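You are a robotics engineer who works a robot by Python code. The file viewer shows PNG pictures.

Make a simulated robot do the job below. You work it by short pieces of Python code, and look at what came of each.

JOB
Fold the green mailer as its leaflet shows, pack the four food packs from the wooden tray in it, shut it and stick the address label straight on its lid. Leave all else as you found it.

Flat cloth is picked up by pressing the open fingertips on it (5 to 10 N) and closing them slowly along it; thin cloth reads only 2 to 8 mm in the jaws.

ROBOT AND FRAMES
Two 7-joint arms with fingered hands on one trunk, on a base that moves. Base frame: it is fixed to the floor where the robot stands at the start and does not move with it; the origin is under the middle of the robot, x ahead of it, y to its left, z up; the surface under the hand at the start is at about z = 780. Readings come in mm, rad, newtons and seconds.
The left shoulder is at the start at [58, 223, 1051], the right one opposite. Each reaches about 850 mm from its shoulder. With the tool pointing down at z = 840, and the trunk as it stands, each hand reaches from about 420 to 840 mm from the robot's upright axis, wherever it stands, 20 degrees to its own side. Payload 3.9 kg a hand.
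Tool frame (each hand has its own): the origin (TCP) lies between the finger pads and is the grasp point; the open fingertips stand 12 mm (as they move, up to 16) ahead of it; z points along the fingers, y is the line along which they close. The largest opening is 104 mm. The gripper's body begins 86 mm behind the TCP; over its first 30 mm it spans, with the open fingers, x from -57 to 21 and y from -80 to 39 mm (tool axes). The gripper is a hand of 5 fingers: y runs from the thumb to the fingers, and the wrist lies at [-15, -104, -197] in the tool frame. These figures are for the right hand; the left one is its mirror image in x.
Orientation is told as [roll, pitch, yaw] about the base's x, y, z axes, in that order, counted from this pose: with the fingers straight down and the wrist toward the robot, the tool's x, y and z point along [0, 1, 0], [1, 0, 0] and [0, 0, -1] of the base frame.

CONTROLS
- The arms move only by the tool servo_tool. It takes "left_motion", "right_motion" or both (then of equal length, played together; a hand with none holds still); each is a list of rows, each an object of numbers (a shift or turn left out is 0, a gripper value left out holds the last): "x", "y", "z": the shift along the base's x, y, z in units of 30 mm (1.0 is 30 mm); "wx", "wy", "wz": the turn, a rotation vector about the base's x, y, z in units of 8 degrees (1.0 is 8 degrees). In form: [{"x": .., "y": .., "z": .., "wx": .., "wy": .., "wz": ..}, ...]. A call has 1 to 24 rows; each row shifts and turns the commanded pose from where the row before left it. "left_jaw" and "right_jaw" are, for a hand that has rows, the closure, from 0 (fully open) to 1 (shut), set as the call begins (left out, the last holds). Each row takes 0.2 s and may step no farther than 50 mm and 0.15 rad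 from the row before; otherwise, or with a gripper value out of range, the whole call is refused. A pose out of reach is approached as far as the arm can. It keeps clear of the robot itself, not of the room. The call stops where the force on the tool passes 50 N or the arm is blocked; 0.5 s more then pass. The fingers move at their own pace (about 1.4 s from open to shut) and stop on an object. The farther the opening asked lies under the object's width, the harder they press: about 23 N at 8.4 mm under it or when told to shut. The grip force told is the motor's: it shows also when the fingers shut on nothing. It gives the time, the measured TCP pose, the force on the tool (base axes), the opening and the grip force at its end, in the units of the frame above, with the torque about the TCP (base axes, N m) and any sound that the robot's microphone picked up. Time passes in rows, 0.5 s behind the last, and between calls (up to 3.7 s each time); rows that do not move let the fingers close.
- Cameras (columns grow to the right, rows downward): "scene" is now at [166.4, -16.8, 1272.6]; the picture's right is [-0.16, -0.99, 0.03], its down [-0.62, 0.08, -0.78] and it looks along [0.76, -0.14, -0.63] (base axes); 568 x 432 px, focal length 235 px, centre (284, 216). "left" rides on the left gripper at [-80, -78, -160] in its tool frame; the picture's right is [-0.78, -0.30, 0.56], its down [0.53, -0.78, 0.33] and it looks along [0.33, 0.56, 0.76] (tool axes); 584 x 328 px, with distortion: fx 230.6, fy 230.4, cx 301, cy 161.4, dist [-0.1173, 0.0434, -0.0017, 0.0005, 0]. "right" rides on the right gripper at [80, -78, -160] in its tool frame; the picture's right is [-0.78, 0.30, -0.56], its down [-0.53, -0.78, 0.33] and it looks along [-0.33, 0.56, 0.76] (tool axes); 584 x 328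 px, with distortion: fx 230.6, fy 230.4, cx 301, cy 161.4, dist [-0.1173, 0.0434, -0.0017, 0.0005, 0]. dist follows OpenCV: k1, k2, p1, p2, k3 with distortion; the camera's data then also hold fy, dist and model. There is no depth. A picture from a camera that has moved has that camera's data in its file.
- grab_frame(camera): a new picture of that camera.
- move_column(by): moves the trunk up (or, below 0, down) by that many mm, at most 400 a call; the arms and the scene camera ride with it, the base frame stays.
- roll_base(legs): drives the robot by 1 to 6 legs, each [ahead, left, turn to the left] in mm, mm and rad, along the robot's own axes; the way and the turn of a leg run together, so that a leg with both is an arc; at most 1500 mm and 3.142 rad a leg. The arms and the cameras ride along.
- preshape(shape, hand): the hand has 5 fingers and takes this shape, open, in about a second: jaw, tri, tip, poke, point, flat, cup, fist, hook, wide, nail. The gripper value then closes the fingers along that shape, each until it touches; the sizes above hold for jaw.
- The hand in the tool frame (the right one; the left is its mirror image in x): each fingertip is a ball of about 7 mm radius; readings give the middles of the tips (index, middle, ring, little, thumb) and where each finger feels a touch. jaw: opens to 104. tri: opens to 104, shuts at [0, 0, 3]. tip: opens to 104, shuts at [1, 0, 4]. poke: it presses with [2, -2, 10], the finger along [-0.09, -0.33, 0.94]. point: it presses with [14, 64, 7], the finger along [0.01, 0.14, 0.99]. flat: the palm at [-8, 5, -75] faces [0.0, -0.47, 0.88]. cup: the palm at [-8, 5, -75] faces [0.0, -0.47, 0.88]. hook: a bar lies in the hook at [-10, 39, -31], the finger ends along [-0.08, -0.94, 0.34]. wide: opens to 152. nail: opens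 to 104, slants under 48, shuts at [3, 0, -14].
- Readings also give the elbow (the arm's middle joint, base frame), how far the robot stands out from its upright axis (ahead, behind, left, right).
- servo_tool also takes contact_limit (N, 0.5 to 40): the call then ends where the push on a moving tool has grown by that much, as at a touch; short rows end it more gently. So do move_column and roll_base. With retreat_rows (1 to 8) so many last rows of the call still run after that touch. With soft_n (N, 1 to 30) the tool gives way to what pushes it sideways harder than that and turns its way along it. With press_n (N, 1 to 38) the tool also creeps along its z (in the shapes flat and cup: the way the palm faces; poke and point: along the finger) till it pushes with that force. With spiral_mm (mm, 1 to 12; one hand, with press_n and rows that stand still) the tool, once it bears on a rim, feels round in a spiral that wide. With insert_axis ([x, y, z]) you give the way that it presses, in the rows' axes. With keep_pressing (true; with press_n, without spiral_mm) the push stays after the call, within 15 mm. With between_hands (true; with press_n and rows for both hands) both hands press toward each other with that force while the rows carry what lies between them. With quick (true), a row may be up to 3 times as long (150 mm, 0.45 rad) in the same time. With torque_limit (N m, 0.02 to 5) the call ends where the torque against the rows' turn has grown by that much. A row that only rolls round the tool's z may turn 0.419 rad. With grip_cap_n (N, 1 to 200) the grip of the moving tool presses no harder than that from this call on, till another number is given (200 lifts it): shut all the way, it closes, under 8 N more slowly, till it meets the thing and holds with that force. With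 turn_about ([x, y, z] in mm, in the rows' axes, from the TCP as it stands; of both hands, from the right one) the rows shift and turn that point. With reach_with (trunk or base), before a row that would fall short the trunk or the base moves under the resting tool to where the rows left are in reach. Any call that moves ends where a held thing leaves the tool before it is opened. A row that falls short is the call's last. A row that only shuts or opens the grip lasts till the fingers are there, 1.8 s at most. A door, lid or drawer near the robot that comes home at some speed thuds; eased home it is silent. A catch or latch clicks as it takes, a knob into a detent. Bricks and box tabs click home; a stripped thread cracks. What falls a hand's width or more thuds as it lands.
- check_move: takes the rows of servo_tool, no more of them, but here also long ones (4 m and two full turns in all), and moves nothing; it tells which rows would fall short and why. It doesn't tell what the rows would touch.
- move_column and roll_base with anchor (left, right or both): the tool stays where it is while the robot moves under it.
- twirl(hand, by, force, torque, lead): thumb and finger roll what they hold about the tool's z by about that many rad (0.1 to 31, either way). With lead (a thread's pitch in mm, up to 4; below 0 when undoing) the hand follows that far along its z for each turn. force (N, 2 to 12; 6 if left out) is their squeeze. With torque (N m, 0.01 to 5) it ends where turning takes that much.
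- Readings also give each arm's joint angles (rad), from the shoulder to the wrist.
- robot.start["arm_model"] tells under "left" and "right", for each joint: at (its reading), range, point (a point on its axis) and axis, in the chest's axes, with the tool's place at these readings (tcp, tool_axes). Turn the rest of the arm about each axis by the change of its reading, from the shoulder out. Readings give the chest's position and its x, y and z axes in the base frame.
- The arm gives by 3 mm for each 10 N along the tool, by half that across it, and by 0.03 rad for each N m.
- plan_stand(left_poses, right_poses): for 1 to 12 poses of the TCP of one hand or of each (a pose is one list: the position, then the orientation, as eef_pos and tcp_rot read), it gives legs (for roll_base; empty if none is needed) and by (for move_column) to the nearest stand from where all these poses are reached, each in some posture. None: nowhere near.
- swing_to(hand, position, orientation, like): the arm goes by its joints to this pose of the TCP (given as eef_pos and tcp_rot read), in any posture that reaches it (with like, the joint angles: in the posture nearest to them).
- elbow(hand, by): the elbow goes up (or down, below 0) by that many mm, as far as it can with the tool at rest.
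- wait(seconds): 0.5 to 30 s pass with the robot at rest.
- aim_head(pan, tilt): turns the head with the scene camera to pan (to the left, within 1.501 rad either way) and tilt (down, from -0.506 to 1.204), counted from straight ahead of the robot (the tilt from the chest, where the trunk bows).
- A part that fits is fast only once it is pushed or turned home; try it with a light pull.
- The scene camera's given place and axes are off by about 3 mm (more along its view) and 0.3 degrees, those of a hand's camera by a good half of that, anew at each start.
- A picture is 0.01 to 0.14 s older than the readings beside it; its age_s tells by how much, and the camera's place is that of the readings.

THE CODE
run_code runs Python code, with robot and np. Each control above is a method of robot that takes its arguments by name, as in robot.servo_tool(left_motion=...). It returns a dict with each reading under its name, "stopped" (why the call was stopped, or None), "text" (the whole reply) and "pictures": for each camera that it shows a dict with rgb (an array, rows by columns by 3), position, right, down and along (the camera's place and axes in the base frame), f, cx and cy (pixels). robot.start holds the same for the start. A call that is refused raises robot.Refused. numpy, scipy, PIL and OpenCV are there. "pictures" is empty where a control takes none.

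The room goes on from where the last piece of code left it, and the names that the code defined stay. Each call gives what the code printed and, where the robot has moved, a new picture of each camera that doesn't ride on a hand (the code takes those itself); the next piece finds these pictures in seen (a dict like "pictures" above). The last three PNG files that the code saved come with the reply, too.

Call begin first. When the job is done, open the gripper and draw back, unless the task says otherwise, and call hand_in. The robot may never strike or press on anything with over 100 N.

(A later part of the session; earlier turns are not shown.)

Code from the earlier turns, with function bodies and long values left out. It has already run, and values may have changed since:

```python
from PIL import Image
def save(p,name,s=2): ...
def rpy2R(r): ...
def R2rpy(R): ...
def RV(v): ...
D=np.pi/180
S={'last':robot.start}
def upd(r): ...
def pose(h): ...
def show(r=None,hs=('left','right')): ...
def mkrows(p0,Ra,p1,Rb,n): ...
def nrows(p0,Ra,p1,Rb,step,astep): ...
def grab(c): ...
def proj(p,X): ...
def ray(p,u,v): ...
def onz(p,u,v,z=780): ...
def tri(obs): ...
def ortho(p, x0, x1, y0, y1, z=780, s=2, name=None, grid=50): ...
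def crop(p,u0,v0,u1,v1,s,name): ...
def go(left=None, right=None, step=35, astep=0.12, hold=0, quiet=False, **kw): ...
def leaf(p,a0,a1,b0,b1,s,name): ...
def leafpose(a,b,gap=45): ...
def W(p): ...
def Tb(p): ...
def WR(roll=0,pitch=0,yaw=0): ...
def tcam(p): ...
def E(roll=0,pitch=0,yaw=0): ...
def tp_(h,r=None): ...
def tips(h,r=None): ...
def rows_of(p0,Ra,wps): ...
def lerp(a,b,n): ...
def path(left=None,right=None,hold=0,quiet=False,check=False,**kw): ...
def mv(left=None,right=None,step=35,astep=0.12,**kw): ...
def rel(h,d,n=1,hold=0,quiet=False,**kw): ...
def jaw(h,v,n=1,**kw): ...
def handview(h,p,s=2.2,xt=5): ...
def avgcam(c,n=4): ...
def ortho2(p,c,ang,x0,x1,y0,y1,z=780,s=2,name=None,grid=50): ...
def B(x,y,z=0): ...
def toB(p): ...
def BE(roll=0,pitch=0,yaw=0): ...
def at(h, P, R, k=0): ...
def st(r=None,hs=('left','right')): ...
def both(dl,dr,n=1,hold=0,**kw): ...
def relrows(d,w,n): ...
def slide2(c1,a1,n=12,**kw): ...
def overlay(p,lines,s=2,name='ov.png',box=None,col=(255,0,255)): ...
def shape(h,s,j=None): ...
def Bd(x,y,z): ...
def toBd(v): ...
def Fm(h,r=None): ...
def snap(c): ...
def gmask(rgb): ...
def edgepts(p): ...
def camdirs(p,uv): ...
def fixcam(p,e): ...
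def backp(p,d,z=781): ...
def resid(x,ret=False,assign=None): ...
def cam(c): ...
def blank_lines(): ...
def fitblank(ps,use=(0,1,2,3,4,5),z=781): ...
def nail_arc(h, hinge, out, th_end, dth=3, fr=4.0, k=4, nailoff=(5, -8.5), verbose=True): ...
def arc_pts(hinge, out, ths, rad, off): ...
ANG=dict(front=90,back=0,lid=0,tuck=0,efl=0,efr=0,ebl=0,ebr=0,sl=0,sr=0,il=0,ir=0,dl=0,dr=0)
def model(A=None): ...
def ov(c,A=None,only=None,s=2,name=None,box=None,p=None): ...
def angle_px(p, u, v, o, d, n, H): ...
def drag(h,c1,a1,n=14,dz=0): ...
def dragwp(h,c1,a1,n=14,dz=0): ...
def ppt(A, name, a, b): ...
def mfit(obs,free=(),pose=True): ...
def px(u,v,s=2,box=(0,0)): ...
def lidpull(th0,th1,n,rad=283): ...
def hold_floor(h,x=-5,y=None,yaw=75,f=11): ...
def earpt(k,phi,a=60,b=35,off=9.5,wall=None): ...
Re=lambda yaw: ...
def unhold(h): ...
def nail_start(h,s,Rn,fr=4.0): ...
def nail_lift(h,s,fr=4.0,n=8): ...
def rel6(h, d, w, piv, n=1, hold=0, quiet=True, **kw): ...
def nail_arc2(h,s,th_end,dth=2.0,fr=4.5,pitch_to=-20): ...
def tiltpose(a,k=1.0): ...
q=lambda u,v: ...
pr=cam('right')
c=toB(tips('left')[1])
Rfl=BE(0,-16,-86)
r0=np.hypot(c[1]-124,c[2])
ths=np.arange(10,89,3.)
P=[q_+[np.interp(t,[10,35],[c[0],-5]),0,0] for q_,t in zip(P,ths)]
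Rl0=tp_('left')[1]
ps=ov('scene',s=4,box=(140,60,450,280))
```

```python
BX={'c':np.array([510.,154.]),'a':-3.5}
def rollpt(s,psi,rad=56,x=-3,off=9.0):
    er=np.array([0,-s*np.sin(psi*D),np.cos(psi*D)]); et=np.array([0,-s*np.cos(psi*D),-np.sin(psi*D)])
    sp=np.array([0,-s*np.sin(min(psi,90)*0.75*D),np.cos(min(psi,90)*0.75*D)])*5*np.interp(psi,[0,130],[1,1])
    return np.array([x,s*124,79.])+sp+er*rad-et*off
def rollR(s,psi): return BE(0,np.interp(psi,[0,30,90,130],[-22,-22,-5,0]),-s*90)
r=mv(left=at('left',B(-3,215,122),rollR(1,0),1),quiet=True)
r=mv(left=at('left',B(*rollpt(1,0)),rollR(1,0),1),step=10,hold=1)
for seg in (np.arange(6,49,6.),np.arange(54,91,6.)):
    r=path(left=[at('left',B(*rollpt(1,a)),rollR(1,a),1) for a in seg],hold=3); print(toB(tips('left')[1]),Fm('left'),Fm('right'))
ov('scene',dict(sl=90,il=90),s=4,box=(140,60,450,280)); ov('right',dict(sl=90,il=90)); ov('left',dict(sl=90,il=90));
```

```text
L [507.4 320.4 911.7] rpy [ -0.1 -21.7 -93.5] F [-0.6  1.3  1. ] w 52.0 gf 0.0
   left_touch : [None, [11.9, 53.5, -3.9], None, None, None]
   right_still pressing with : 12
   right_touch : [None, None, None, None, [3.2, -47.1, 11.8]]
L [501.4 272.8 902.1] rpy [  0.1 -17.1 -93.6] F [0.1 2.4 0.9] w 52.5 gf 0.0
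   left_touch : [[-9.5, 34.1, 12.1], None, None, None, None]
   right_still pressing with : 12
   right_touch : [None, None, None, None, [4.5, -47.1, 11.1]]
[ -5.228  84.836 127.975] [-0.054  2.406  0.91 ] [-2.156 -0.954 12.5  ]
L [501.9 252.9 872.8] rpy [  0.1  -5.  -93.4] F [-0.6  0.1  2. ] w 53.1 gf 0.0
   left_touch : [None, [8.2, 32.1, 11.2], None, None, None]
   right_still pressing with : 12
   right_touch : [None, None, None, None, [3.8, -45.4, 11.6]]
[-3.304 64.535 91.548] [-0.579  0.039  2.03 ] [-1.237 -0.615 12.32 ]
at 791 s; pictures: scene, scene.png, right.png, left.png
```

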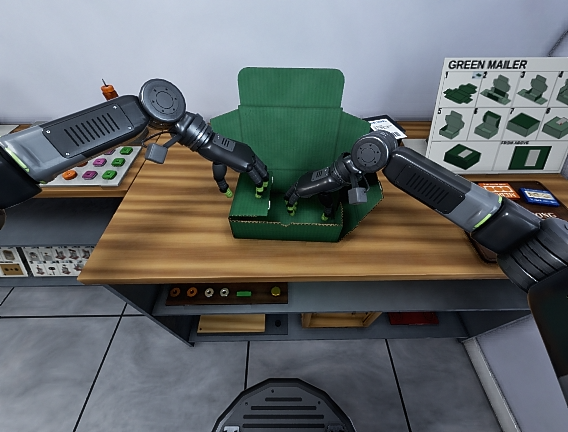

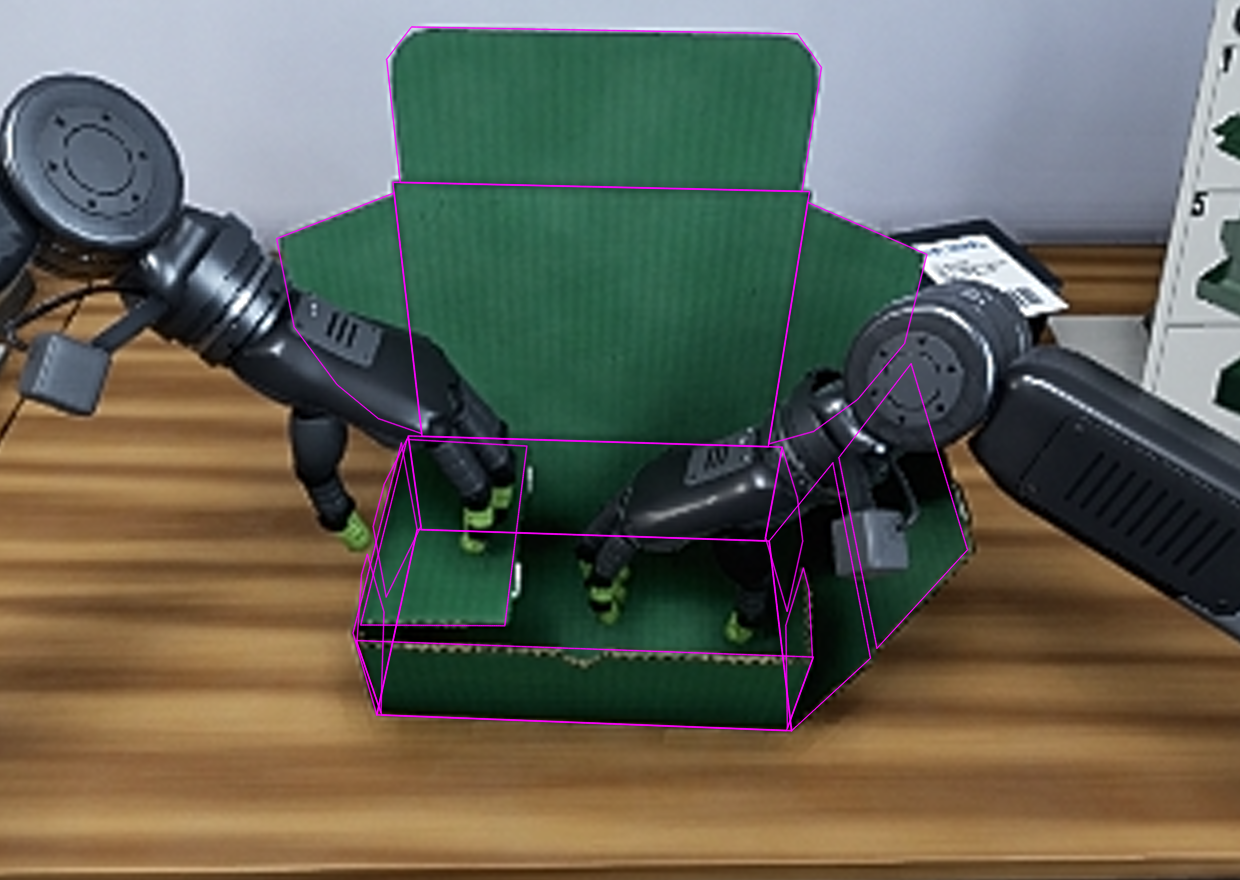

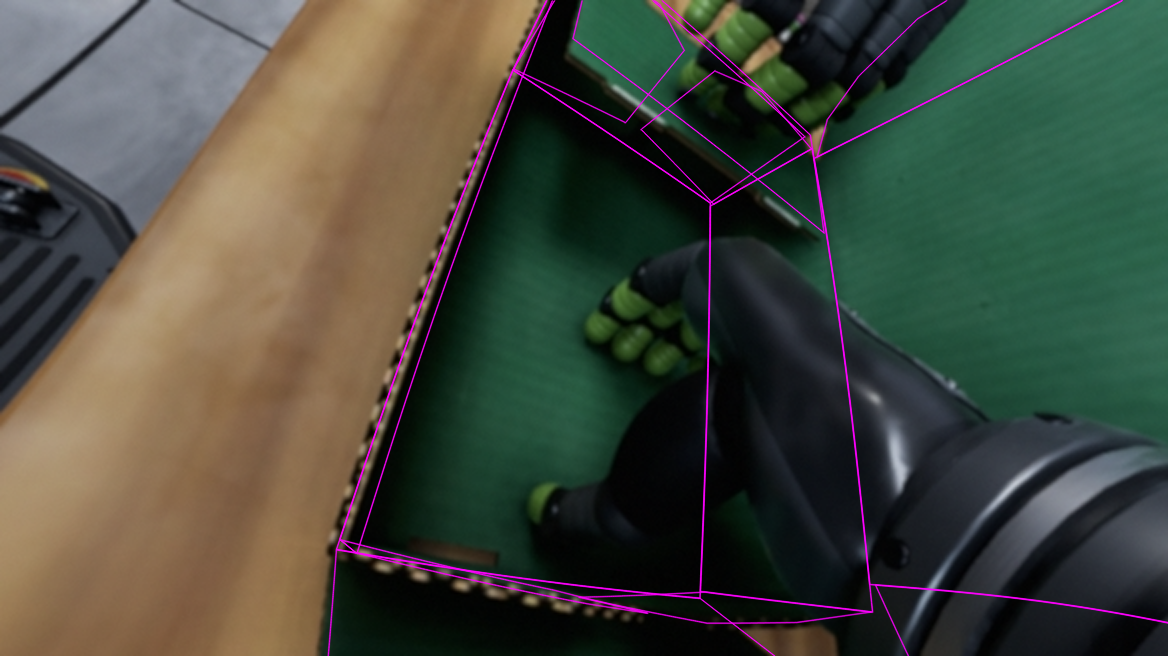

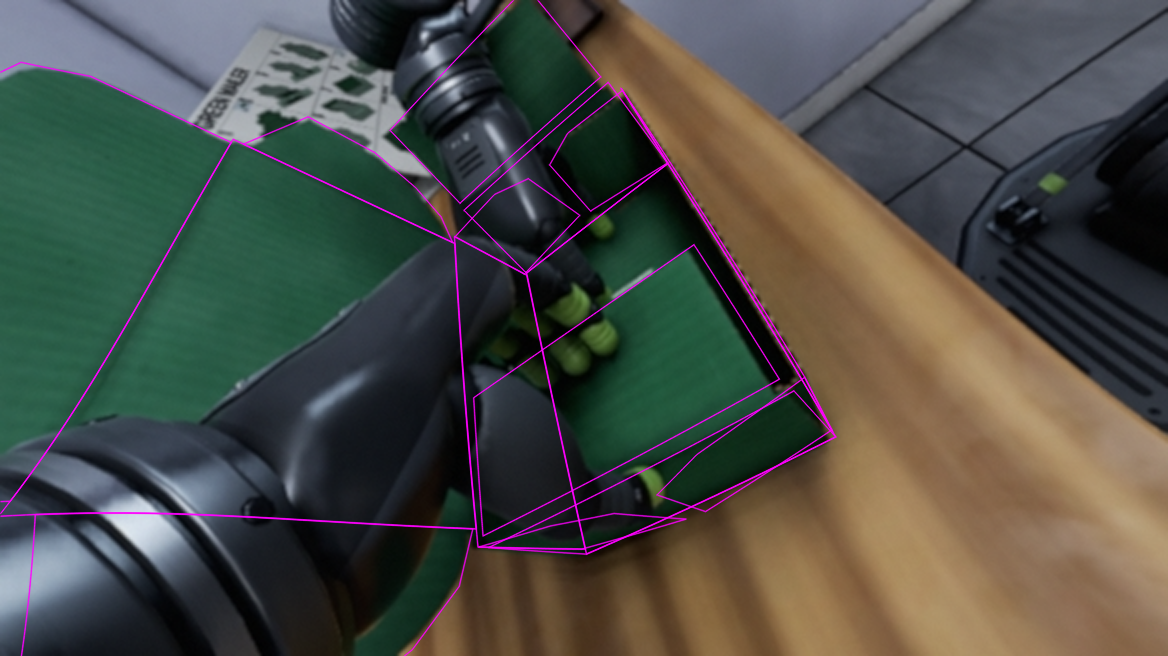

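```python
R0l=BE(0,0,-90)
wp=[(-3,70,90),(-3,71,83),(-3,71,76),(-3,71,69),(-3,71,62),(-3,71,55),(-3,72,49)]
r=path(left=[at('left',B(*w),R0l,1) for w in wp],hold=3); print([toB(t) for t in tips('left')],Fm('left'),Fm('right'))
ov('scene',dict(sl=90,il=130),s=4,box=(140,60,450,280)); ov('right',dict(sl=90,il=130)); ov('left',dict(sl=90,il=130));
```

```text
L [503.9 258.7 832.8] rpy [ -0.2  -0.2 -93.4] F [-0.  -1.2  2.4] w 52.9 gf 0.0
   left_touch : [None, [13.4, 32.7, 12.7], None, None, None]
   right_still pressing with : 12
   right_touch : [None, None, None, None, [4.1, -46.5, 11.2]]
[array([-18.234,  70.694,  48.818]), array([-2.033, 70.33 , 48.97 ]), array([15.681, 69.882, 53.019]), array([31.021, 68.553, 65.477]), array([-12.579, 137.81 ,  49.899])] [ 0.066 -1.17   2.41 ] [-0.785  0.188 12.89 ]
at 793 s; pictures: scene, scene.png, right.png, left.png
```

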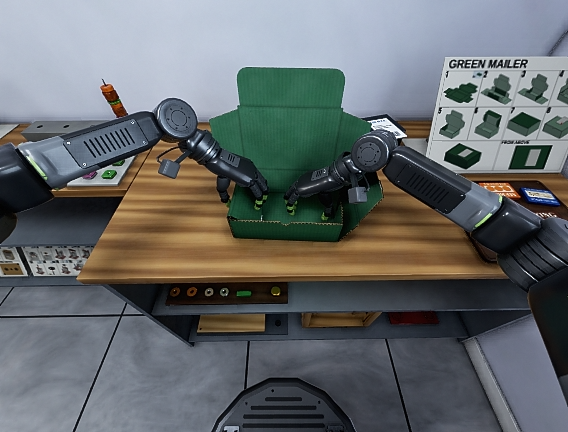

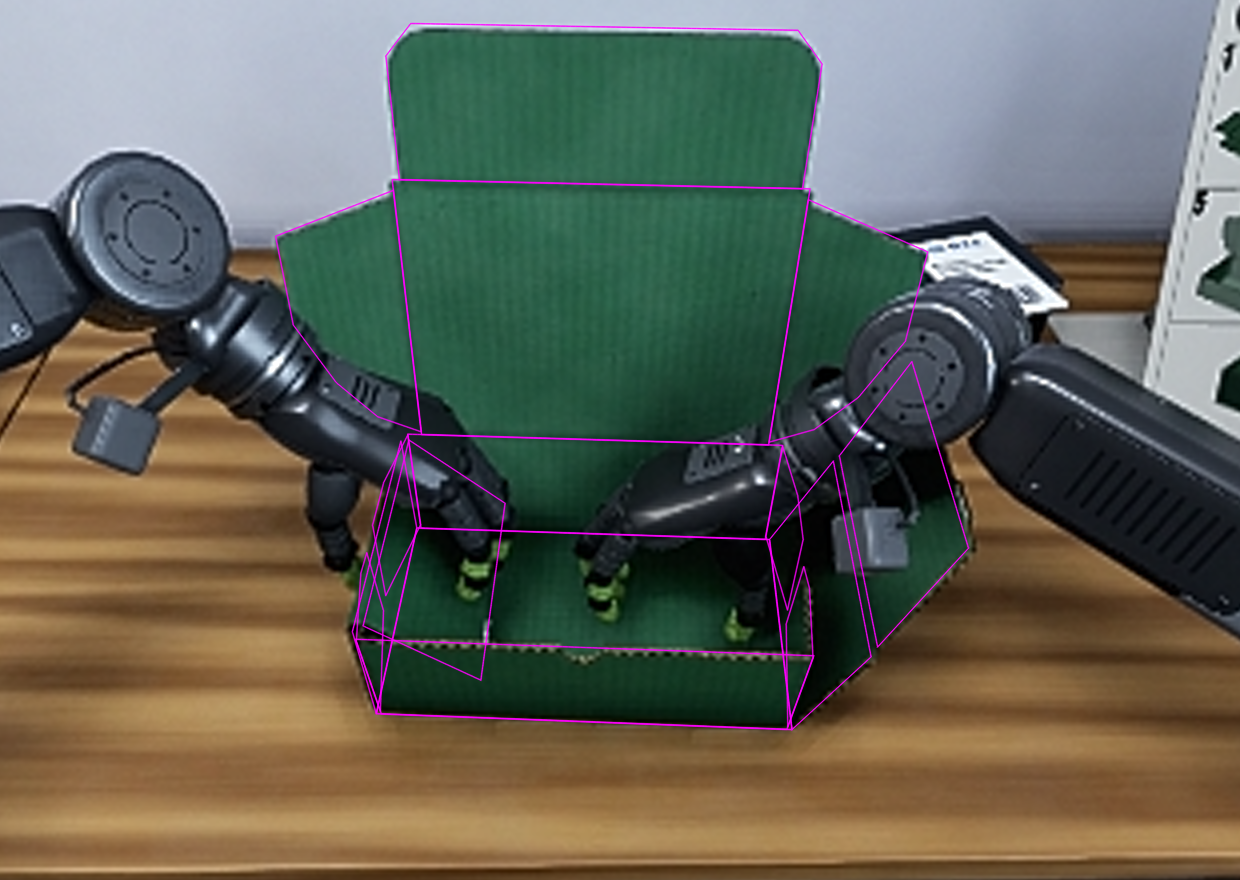

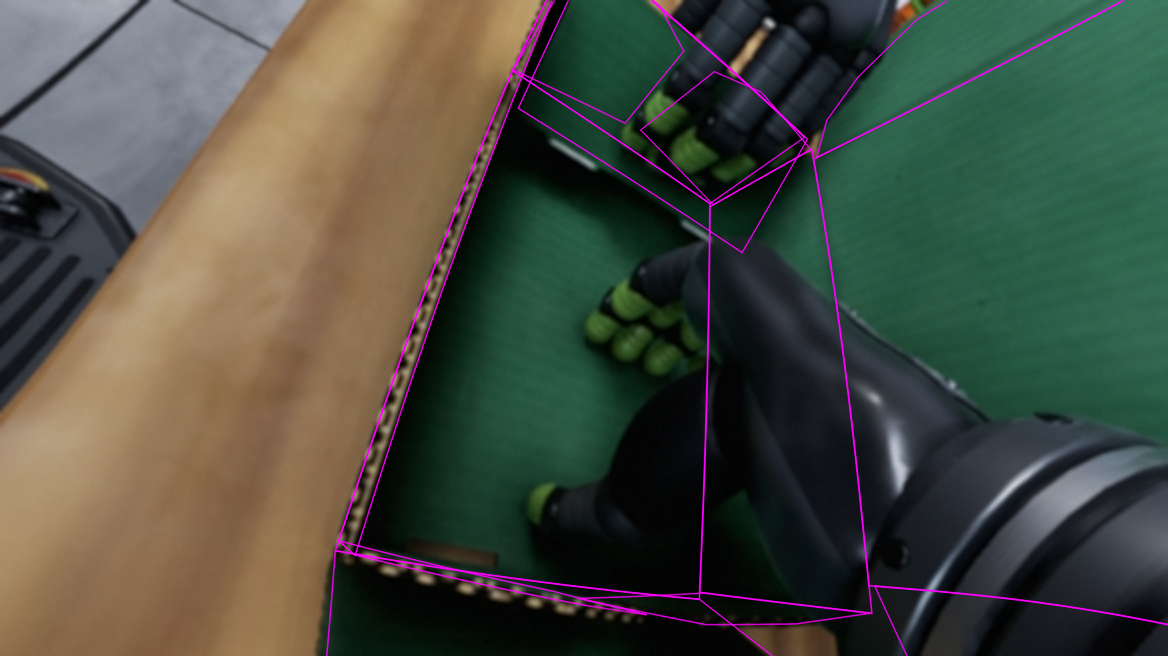

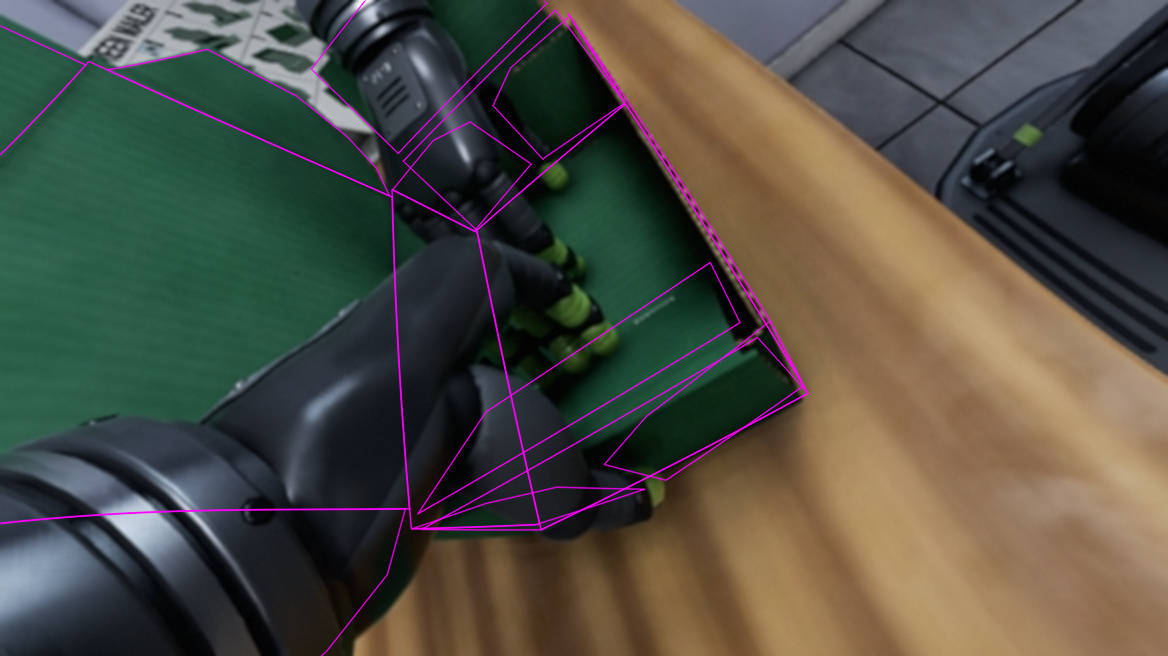

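```python
for j,y,z in [(0.6,108,45),(0.7,114,38),(0.8,119,33)]:
    r=mv(left=(B(-13,y,z),R0l),step=3,hold=3,left_jaw=j,grip_cap_n=20); print(toB(tips('left')[1]),toB(tips('left')[4]),Fm('left'),Fm('right'))
ov('right',dict(sl=90,il=170)); ov('left',dict(sl=90,il=170));
```

```text
L [500.9 262.5 824.9] rpy [  0.2   0.3 -93.3] F [ 0.3 -1.4  1.2] w 37.0 gf 1.1
   left_touch : [[-5.9, 23.1, 7.3], [11.0, 22.5, 7.9], None, None, [0.2, -16.2, 2.7]]
   right_still pressing with : 12
   right_touch : [None, None, None, None, [4.2, -47.5, 10.0]]
[-4.604 79.884 40.766] [-15.476 132.34   42.449] [ 0.427 -1.373  1.24 ] [-0.687  0.321 12.49 ]
STOPPED: stopped in row 7 (left hand): the held thing left the tool; the commanded pose is now the measured one
L [505.1 269.5 818.4] rpy [  0.   -0.2 -93.8] F [-0.6 -1.   1.2] w 31.9 gf 0.1
   left_touch : [[-6.0, 17.2, 7.4], [11.5, 17.7, 5.4], None, None, None]
   right_still pressing with : 12
   right_touch : [None, None, None, None, [4.6, -47.6, 11.9]]
[-0.931 92.543 34.59 ] [-11.412 138.398  35.406] [-0.584 -1.     1.17 ] [-0.856  0.298 12.43 ]
L [505.3 271.8 815.5] rpy [  0.2  -0.2 -93.5] F [ 1.1 -2.1  4.4] w 23.5 gf 7.3
   left_touch : [[-6.5, 14.5, 5.3], [10.8, 13.9, 4.3], [27.7, 13.1, 1.6], None, [-0.5, -7.8, 2.0]]
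   right_still pressing with : 12
   right_touch : [None, None, None, None, [4.8, -47.3, 11.3]]
[-1.314 98.474 32.518] [-11.792 131.786  33.442] [ 1.215 -2.071  4.36 ] [-0.791  0.618 12.5  ]
at 799 s; pictures: scene, right.png, left.png
```

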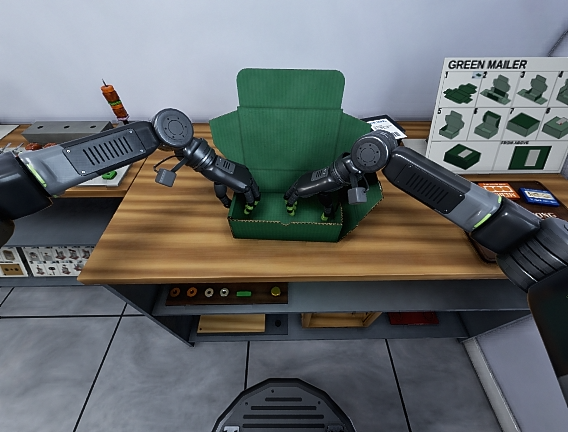

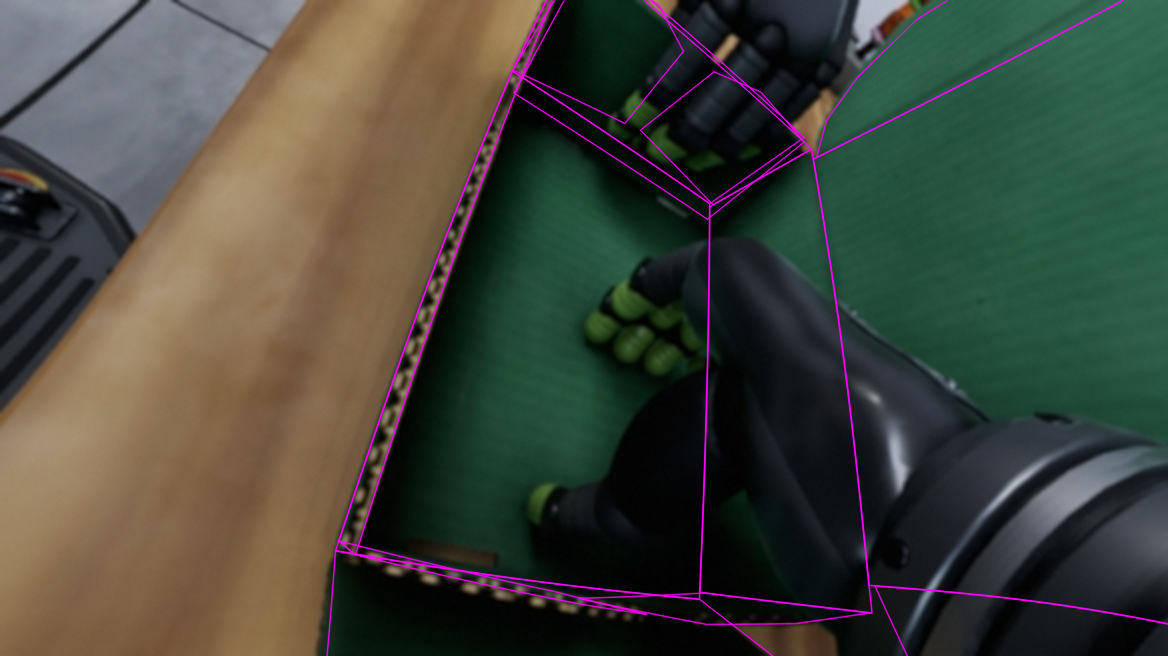

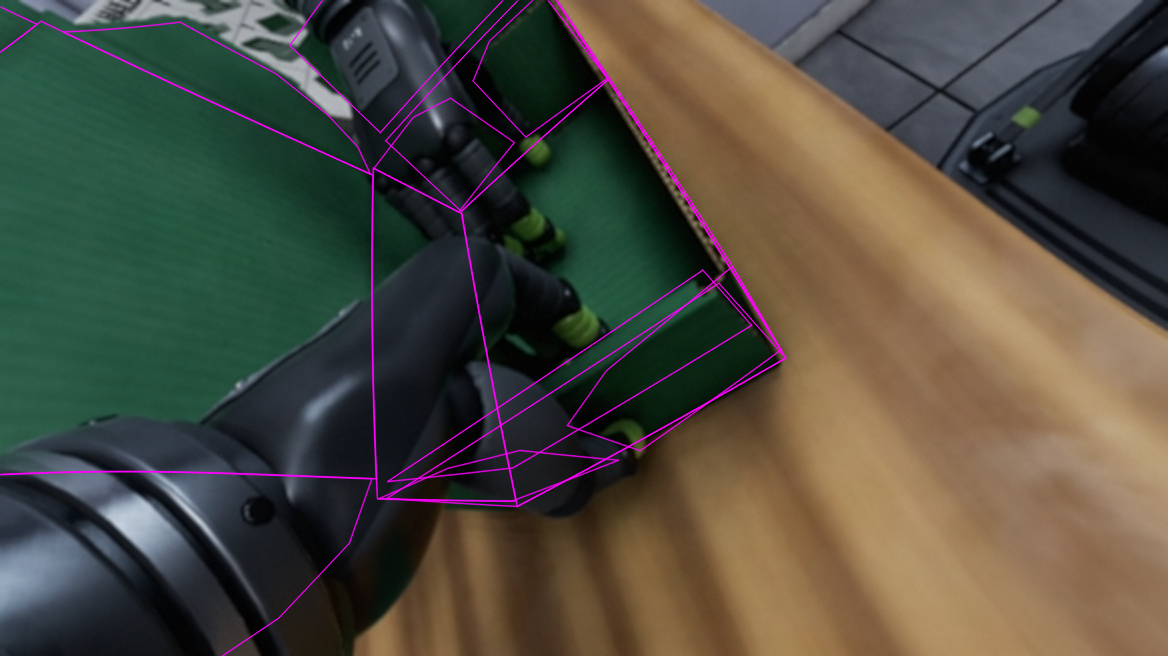

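```python
r=rel('left',Bd(0,3,1.5),n=3,hold=6,left_jaw=1.0,grip_cap_n=22); print(toB(tips('left')[1]),toB(tips('left')[4]),Fm('left'),Fm('right'))
print([l for l in r['text'].split('\n') if 'ound' in l or 'click' in l])
pr=cam('right'); crop(pr,230,0,430,150,6,'c.png'); ov('left',dict(sl=90,il=180));
```

```text
L [505.5 274.6 815.1] rpy [  0.2   0.  -93.6] F [ 0.6 -2.8  1.5] w 17.2 gf 21.6
   left_touch : [[-4.0, 9.9, 2.7], [10.9, 9.6, 3.2], [27.1, 9.0, -0.1], [42.7, 8.1, -12.7], [-0.9, -4.2, 0.8]]
   right_still pressing with : 12
   right_touch : [None, None, None, None, [3.9, -47.3, 10.4]]
[ -1.043 104.852  32.443] [-12.706 128.873  33.996] [ 0.733 -2.754  1.49 ] [-0.597  0.324 12.21 ]
[]
at 801 s; pictures: scene, c.png, left.png
```

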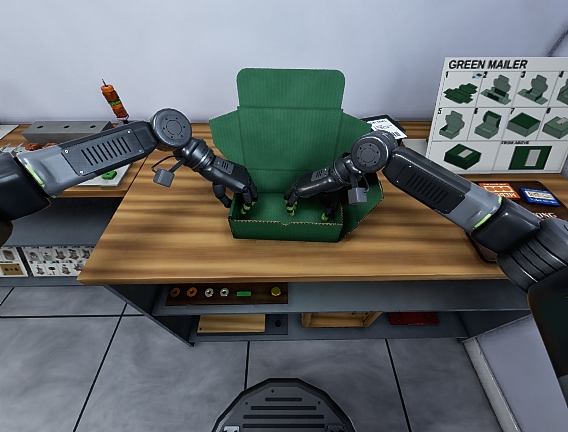

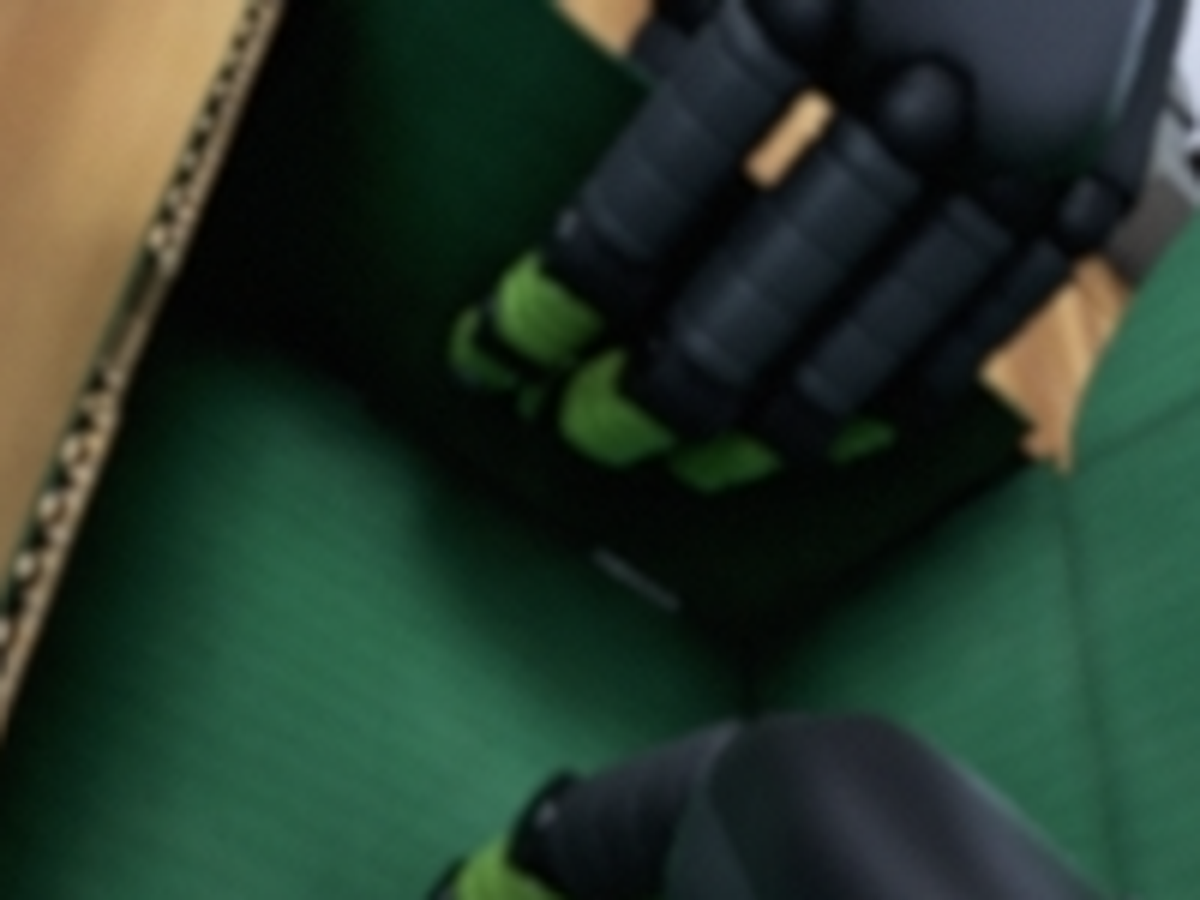

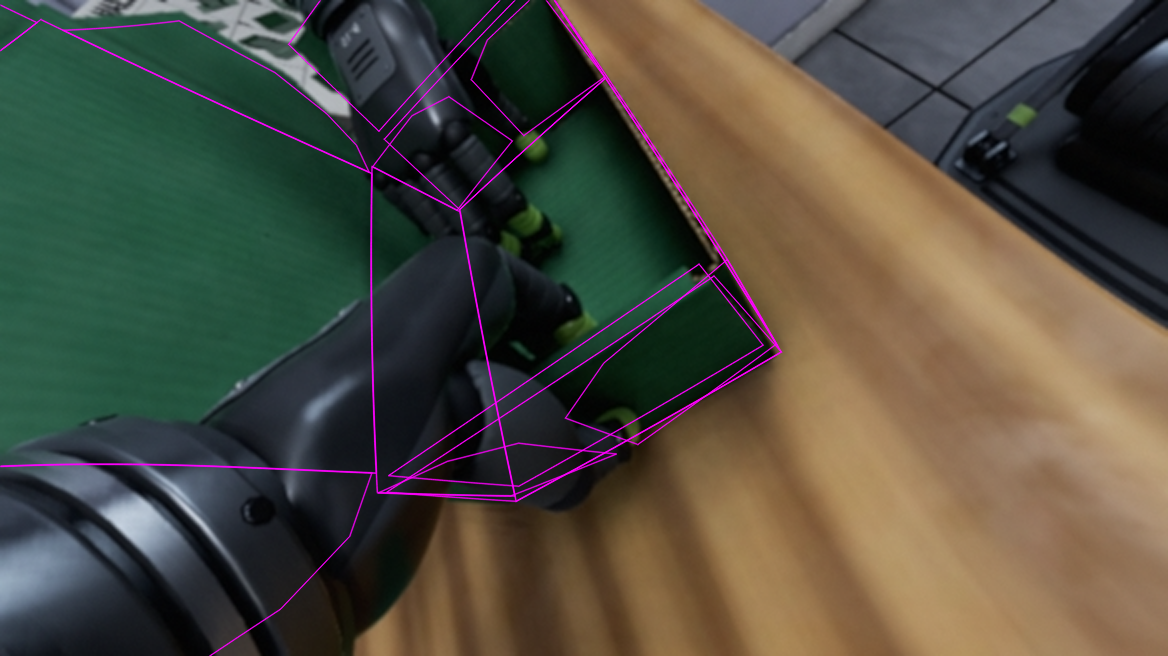

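```python
def sounds(r): return [l for l in r['text'].split('\n') if 'sound' in l.lower() or 'click' in l or 'thud' in l or 'heard' in l]
r=jaw('left',0.78,n=4); st(r,('left',)); print(sounds(r))
r=mv(left=(B(-13,119.5,21),R0l),step=3,hold=2); print(sounds(r))
r=rel('left',Bd(0,2,0),n=3,hold=6,left_jaw=1.0,grip_cap_n=200); print(toB(tips('left')[1]),toB(tips('left')[4]),Fm('left'),Fm('right')); print(sounds(r))
```

```text
L [505.3 275.7 815. ] rpy [  0.1   0.1 -93.4] F [ 0.2 -0.6  0.6] w 21.8 gf 0.1
   right_still pressing with : 12
   right_touch : [None, None, None, None, [4.4, -46.7, 12.0]]
[]
L [504.2 274.4 799.3] rpy [  0.1   0.1 -93.9] F [ 0.3 -0.6  0.3] w 22.2 gf 0.2
   left_touch : [[-6.0, 9.2, 3.4], None, None, None, None]
   right_still pressing with : 12
   right_touch : [None, None, None, None, [3.4, -46.5, 10.7]]
[]
L [505.  277.4 801. ] rpy [  0.    0.2 -94.1] F [-0.3  1.  -0.1] w 11.0 gf 23.0
   left_touch : [[-5.7, 8.6, 3.3], [11.3, 8.6, 2.7], [26.9, 8.2, -0.3], [42.0, 7.8, -12.4], [0.1, -1.3, 1.2]]
   right_still pressing with : 12
   right_touch : [None, [-6.3, 40.5, 11.7], None, None, [4.1, -46.9, 11.9]]
[ -1.901 108.563  17.843] [-12.778 129.278  18.726] [-0.409  0.984 -0.07 ] [-0.567 -0.171 11.83 ]
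[]
at 808 s; pictures: scene
```

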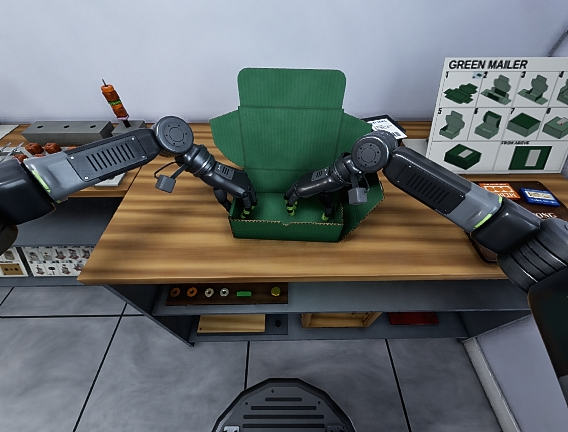

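```python
print(r['text'][-400:])
def bright(p,u0,v0,u1,v1,s,name,g=0.5):
    a=(255*(p['rgb'][v0:v1,u0:u1]/255.)**g).astype(np.uint8)
    Image.fromarray(a).resize((int((u1-u0)*s),int((v1-v0)*s)),Image.LANCZOS).save(name)
r=jaw('left',0.6,n=5); st(r,('left',)); print(sounds(r))
r=rel('left',[0,0,90],n=6); print(sounds(r))
pr=avgcam('right'); bright(pr,230,0,430,150,6,'c.png'); ps=cam('scene'); bright(ps,200,150,360,250,7,'c2.png',0.6); ov('left',dict(sl=90,il=180));
```

```text
-0.501]
right_elbow: [158.5, -318.3, 955.0]
left joints allow a turn about the tool's z of: [2.094, -3.665]
trunk travel left (down, up): [-171.0, 220.0]
robot x, y, heading: [27.7, 174.3, -0.445]
stands out: [624.0, 425.0, 474.0, 463.0]
chest position: [48.3, 164.7, 1052.8]
chest axes: [[0.8871, -0.4277, -0.1737], [0.4341, 0.9008, -0.0007], [0.1568, -0.0748, 0.9848]]
head pan, tilt: [0.0, 0.698]
L [505.8 277.9 800.3] rpy [  0.2   0.  -93.9] F [ 0.1  0.5 -0.4] w 40.6 gf 0.0
   right_still pressing with : 12
   right_touch : [None, None, None, None, [3.9, -47.4, 11.2]]
[]
L [505.4 278.1 890.4] rpy [  0.2   0.  -93.9] F [-1.2 -0.1  0.3] w 40.6 gf 0.1
   right_still pressing with : 12
   right_touch : [None, None, None, None, [3.8, -47.5, 11.4]]
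[]
at 812 s; pictures: scene, c.png, c2.png, left.png
```

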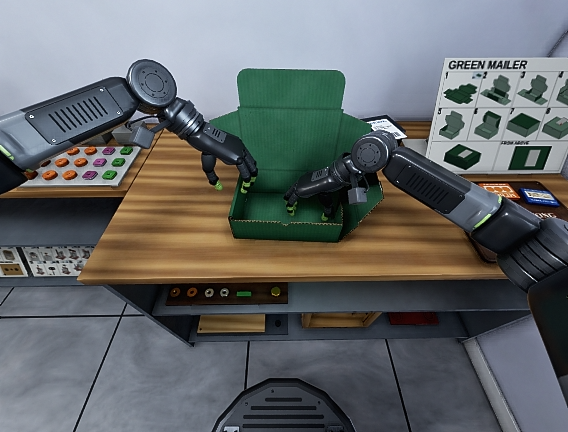

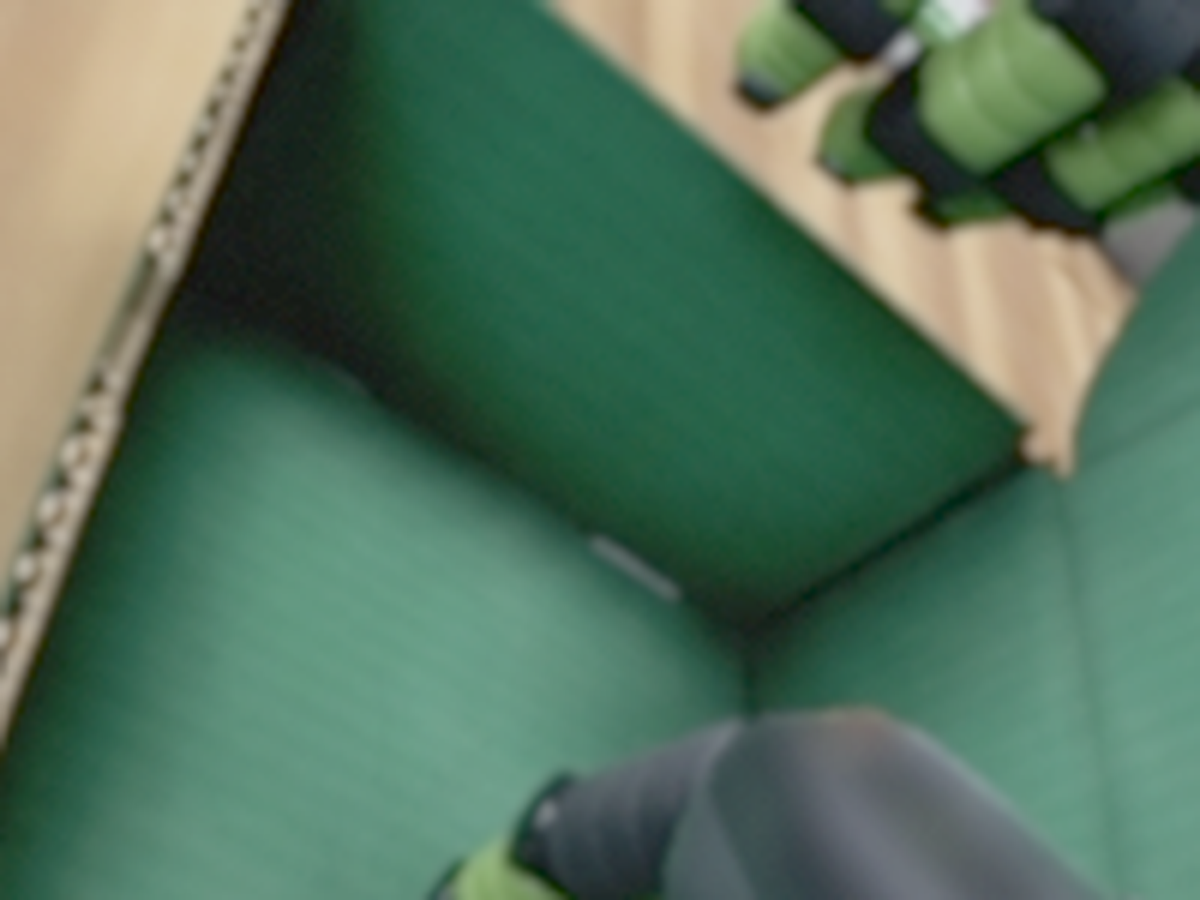

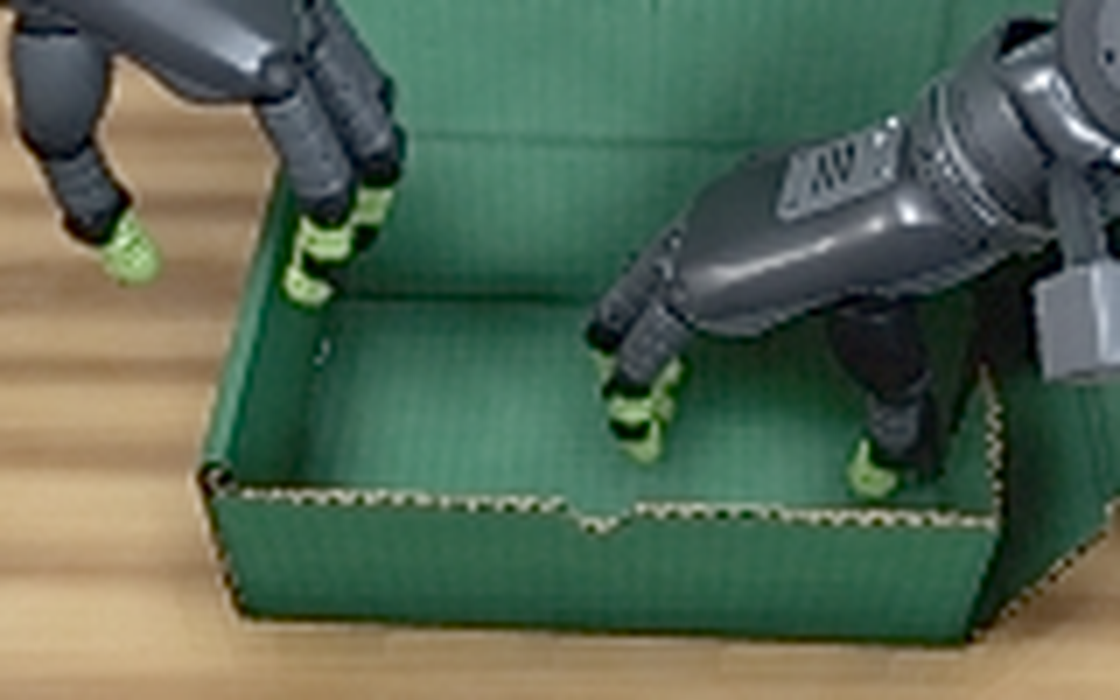

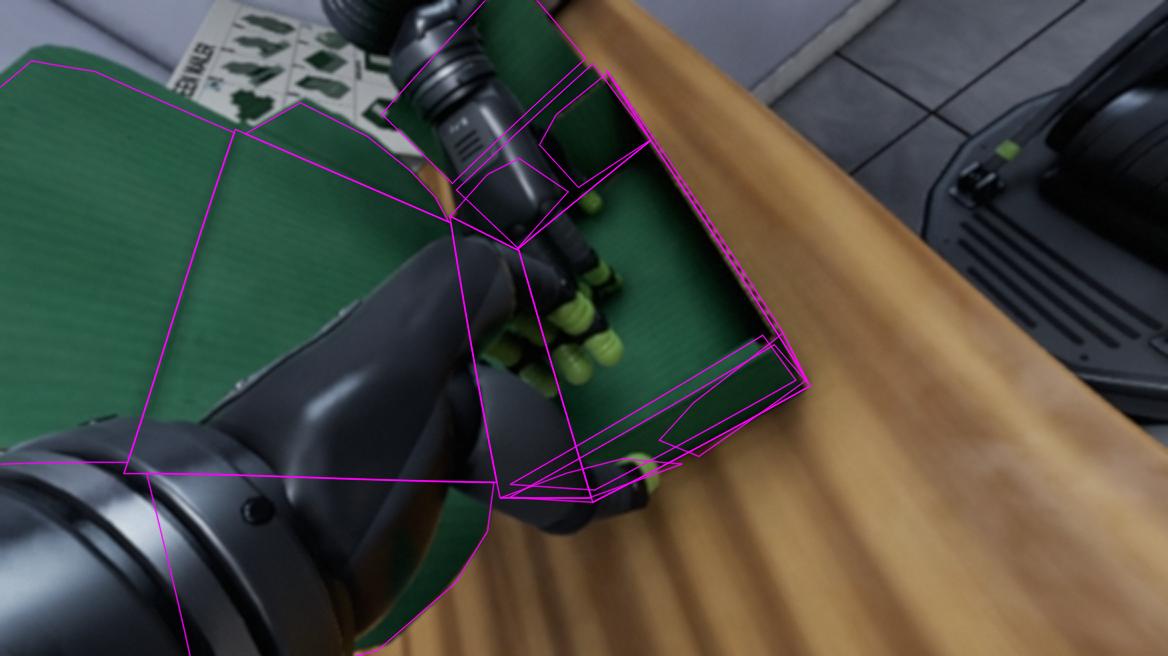

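```python
for (u,v) in [(595,538),(678,597),(345,378),(750,635)]:
    print(toB(onz(pr,*px(u,v,6,(230,0)),783.5)))
for (u,v) in [(1030,430),(550,0)]: print(toB(onz(pr,*px(u,v,6,(230,0)),860)))
print(toB(pr['position']))
L=[[B(x0,114.3,2.5),B(x1,114.3,2.5),B(x1,118.7,2.5),B(x0,118.7,2.5),B(x0,114.3,2.5)] for x0,x1 in ((26,58),(-58,-26))]+[[B(x0,-114.3,2.5),B(x1,-114.3,2.5),B(x1,-118.7,2.5),B(x0,-118.7,2.5),B(x0,-114.3,2.5)] for x0,x1 in ((26,58),(-58,-26))]
pb=dict(pr); pb['rgb']=(255*(pr['rgb']/255.)**0.5).astype(np.uint8)
overlay(pb,L[:2],8,'c.png',box=(260,40,380,130)); overlay(pb,L[2:],8,'c2.png',box=(170,240,290,328));
```

```text
[ 30.308 112.539   3.5  ]
[ 54.958 111.626   3.5  ]
[-34.118 111.181   3.5  ]
[ 77.882 115.051   3.5  ]
[ 76.77  117.027  80.   ]
[-45.401 119.193  80.   ]
[ -98.248 -116.074  173.543]
at 812 s; pictures: c.png, c2.png
```

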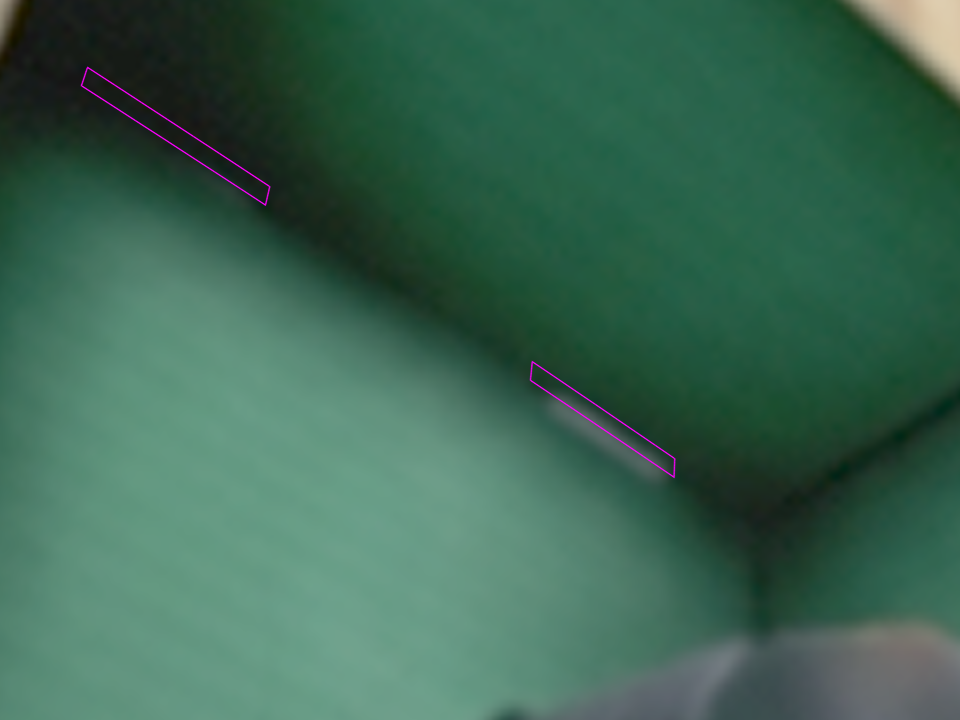

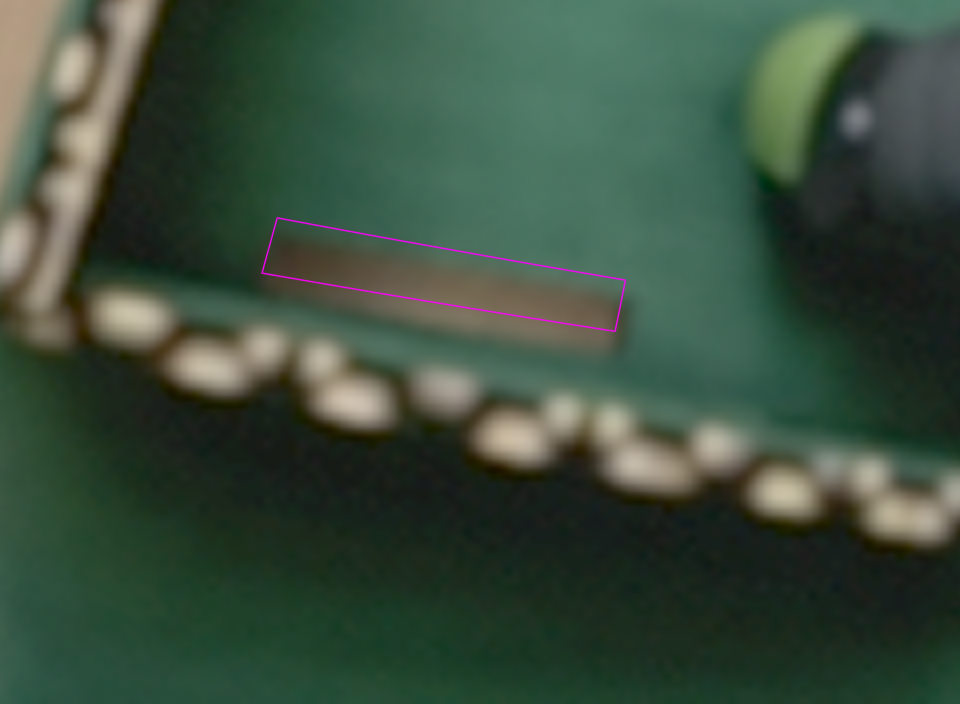

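```python
BX['c']=BX['c']+Bd(0,-1.5,0)[:2]
LOG=[]
_upd=upd
def upd(r):
    if 'left_eef_pos' in r: S['last']=r
    s=sounds(r)
    if s: print('SOUND',s); LOG.append((r.get('time_s'),s))
    return r
r=jaw('left',0.7,n=3)
r=mv(left=(B(-13,122,40),R0l),step=15,quiet=True)
r=mv(left=(B(-13,122,15.5),R0l),step=5,hold=2)
r=rel('left',Bd(0,2,0),n=3,hold=6,left_jaw=1.0); print(toB(tp_('left')[0]),Fm('left'))
for d in (2.5,-2.5):
    r=rel('left',Bd(0,d,0),n=3,hold=3); print(toB(tp_('left')[0]),Fm('left'))
```

```text
L [503.5 276.3 794.2] rpy [ -0.1   0.1 -93.3] F [ 0.1  0.1 -0.2] w 29.8 gf 0.1
   right_still pressing with : 12
   right_touch : [None, None, None, None, [4.8, -46.6, 11.2]]
L [502.5 276.  795.5] rpy [ -0.1  -0.2 -93.8] F [-0.4 -4.7 -0. ] w 3.5 gf 23.4
   left_touch : [[-6.8, 5.8, 3.7], [10.8, 6.1, 4.4], [26.8, 5.0, -0.1], [42.4, 5.0, -12.2], [-1.4, -4.5, 3.1]]
   right_still pressing with : 12
   right_touch : [None, None, None, None, [3.8, -46.1, 10.9]]
[-14.913 122.854  15.5  ] [-0.142 -4.685 -0.04 ]
L [503.2 276.8 794.9] rpy [ -0.2  -0.1 -93.9] F [-1.9 -6.   0. ] w 3.3 gf 23.0
   left_touch : [[-6.4, 6.4, 5.1], [11.0, 6.1, 4.7], [27.0, 6.5, 0.7], [42.0, 5.3, -12.0], [-0.2, -3.3, 2.5]]
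   right_still pressing with : 12
   right_touch : [None, None, None, None, [4.8, -45.8, 11.2]]
[-14.313 123.635  14.9  ] [-1.551 -6.134  0.03 ]
L [503.2 276.2 794.8] rpy [ -0.5  -0.1 -93.8] F [-2.8 -3.9  1.7] w 3.3 gf 23.0
   left_touch : [[-4.9, 6.4, 5.7], [10.8, 5.2, 4.5], [27.7, 5.0, 0.1], [41.7, 4.9, -12.1], [0.0, -4.0, 3.0]]
   right_still pressing with : 12
   right_touch : [None, None, None, None, [3.3, -46.0, 11.5]]
[-14.25 123.1   14.8 ] [-2.542 -4.1    1.71 ]
at 823 s; pictures: scene
```

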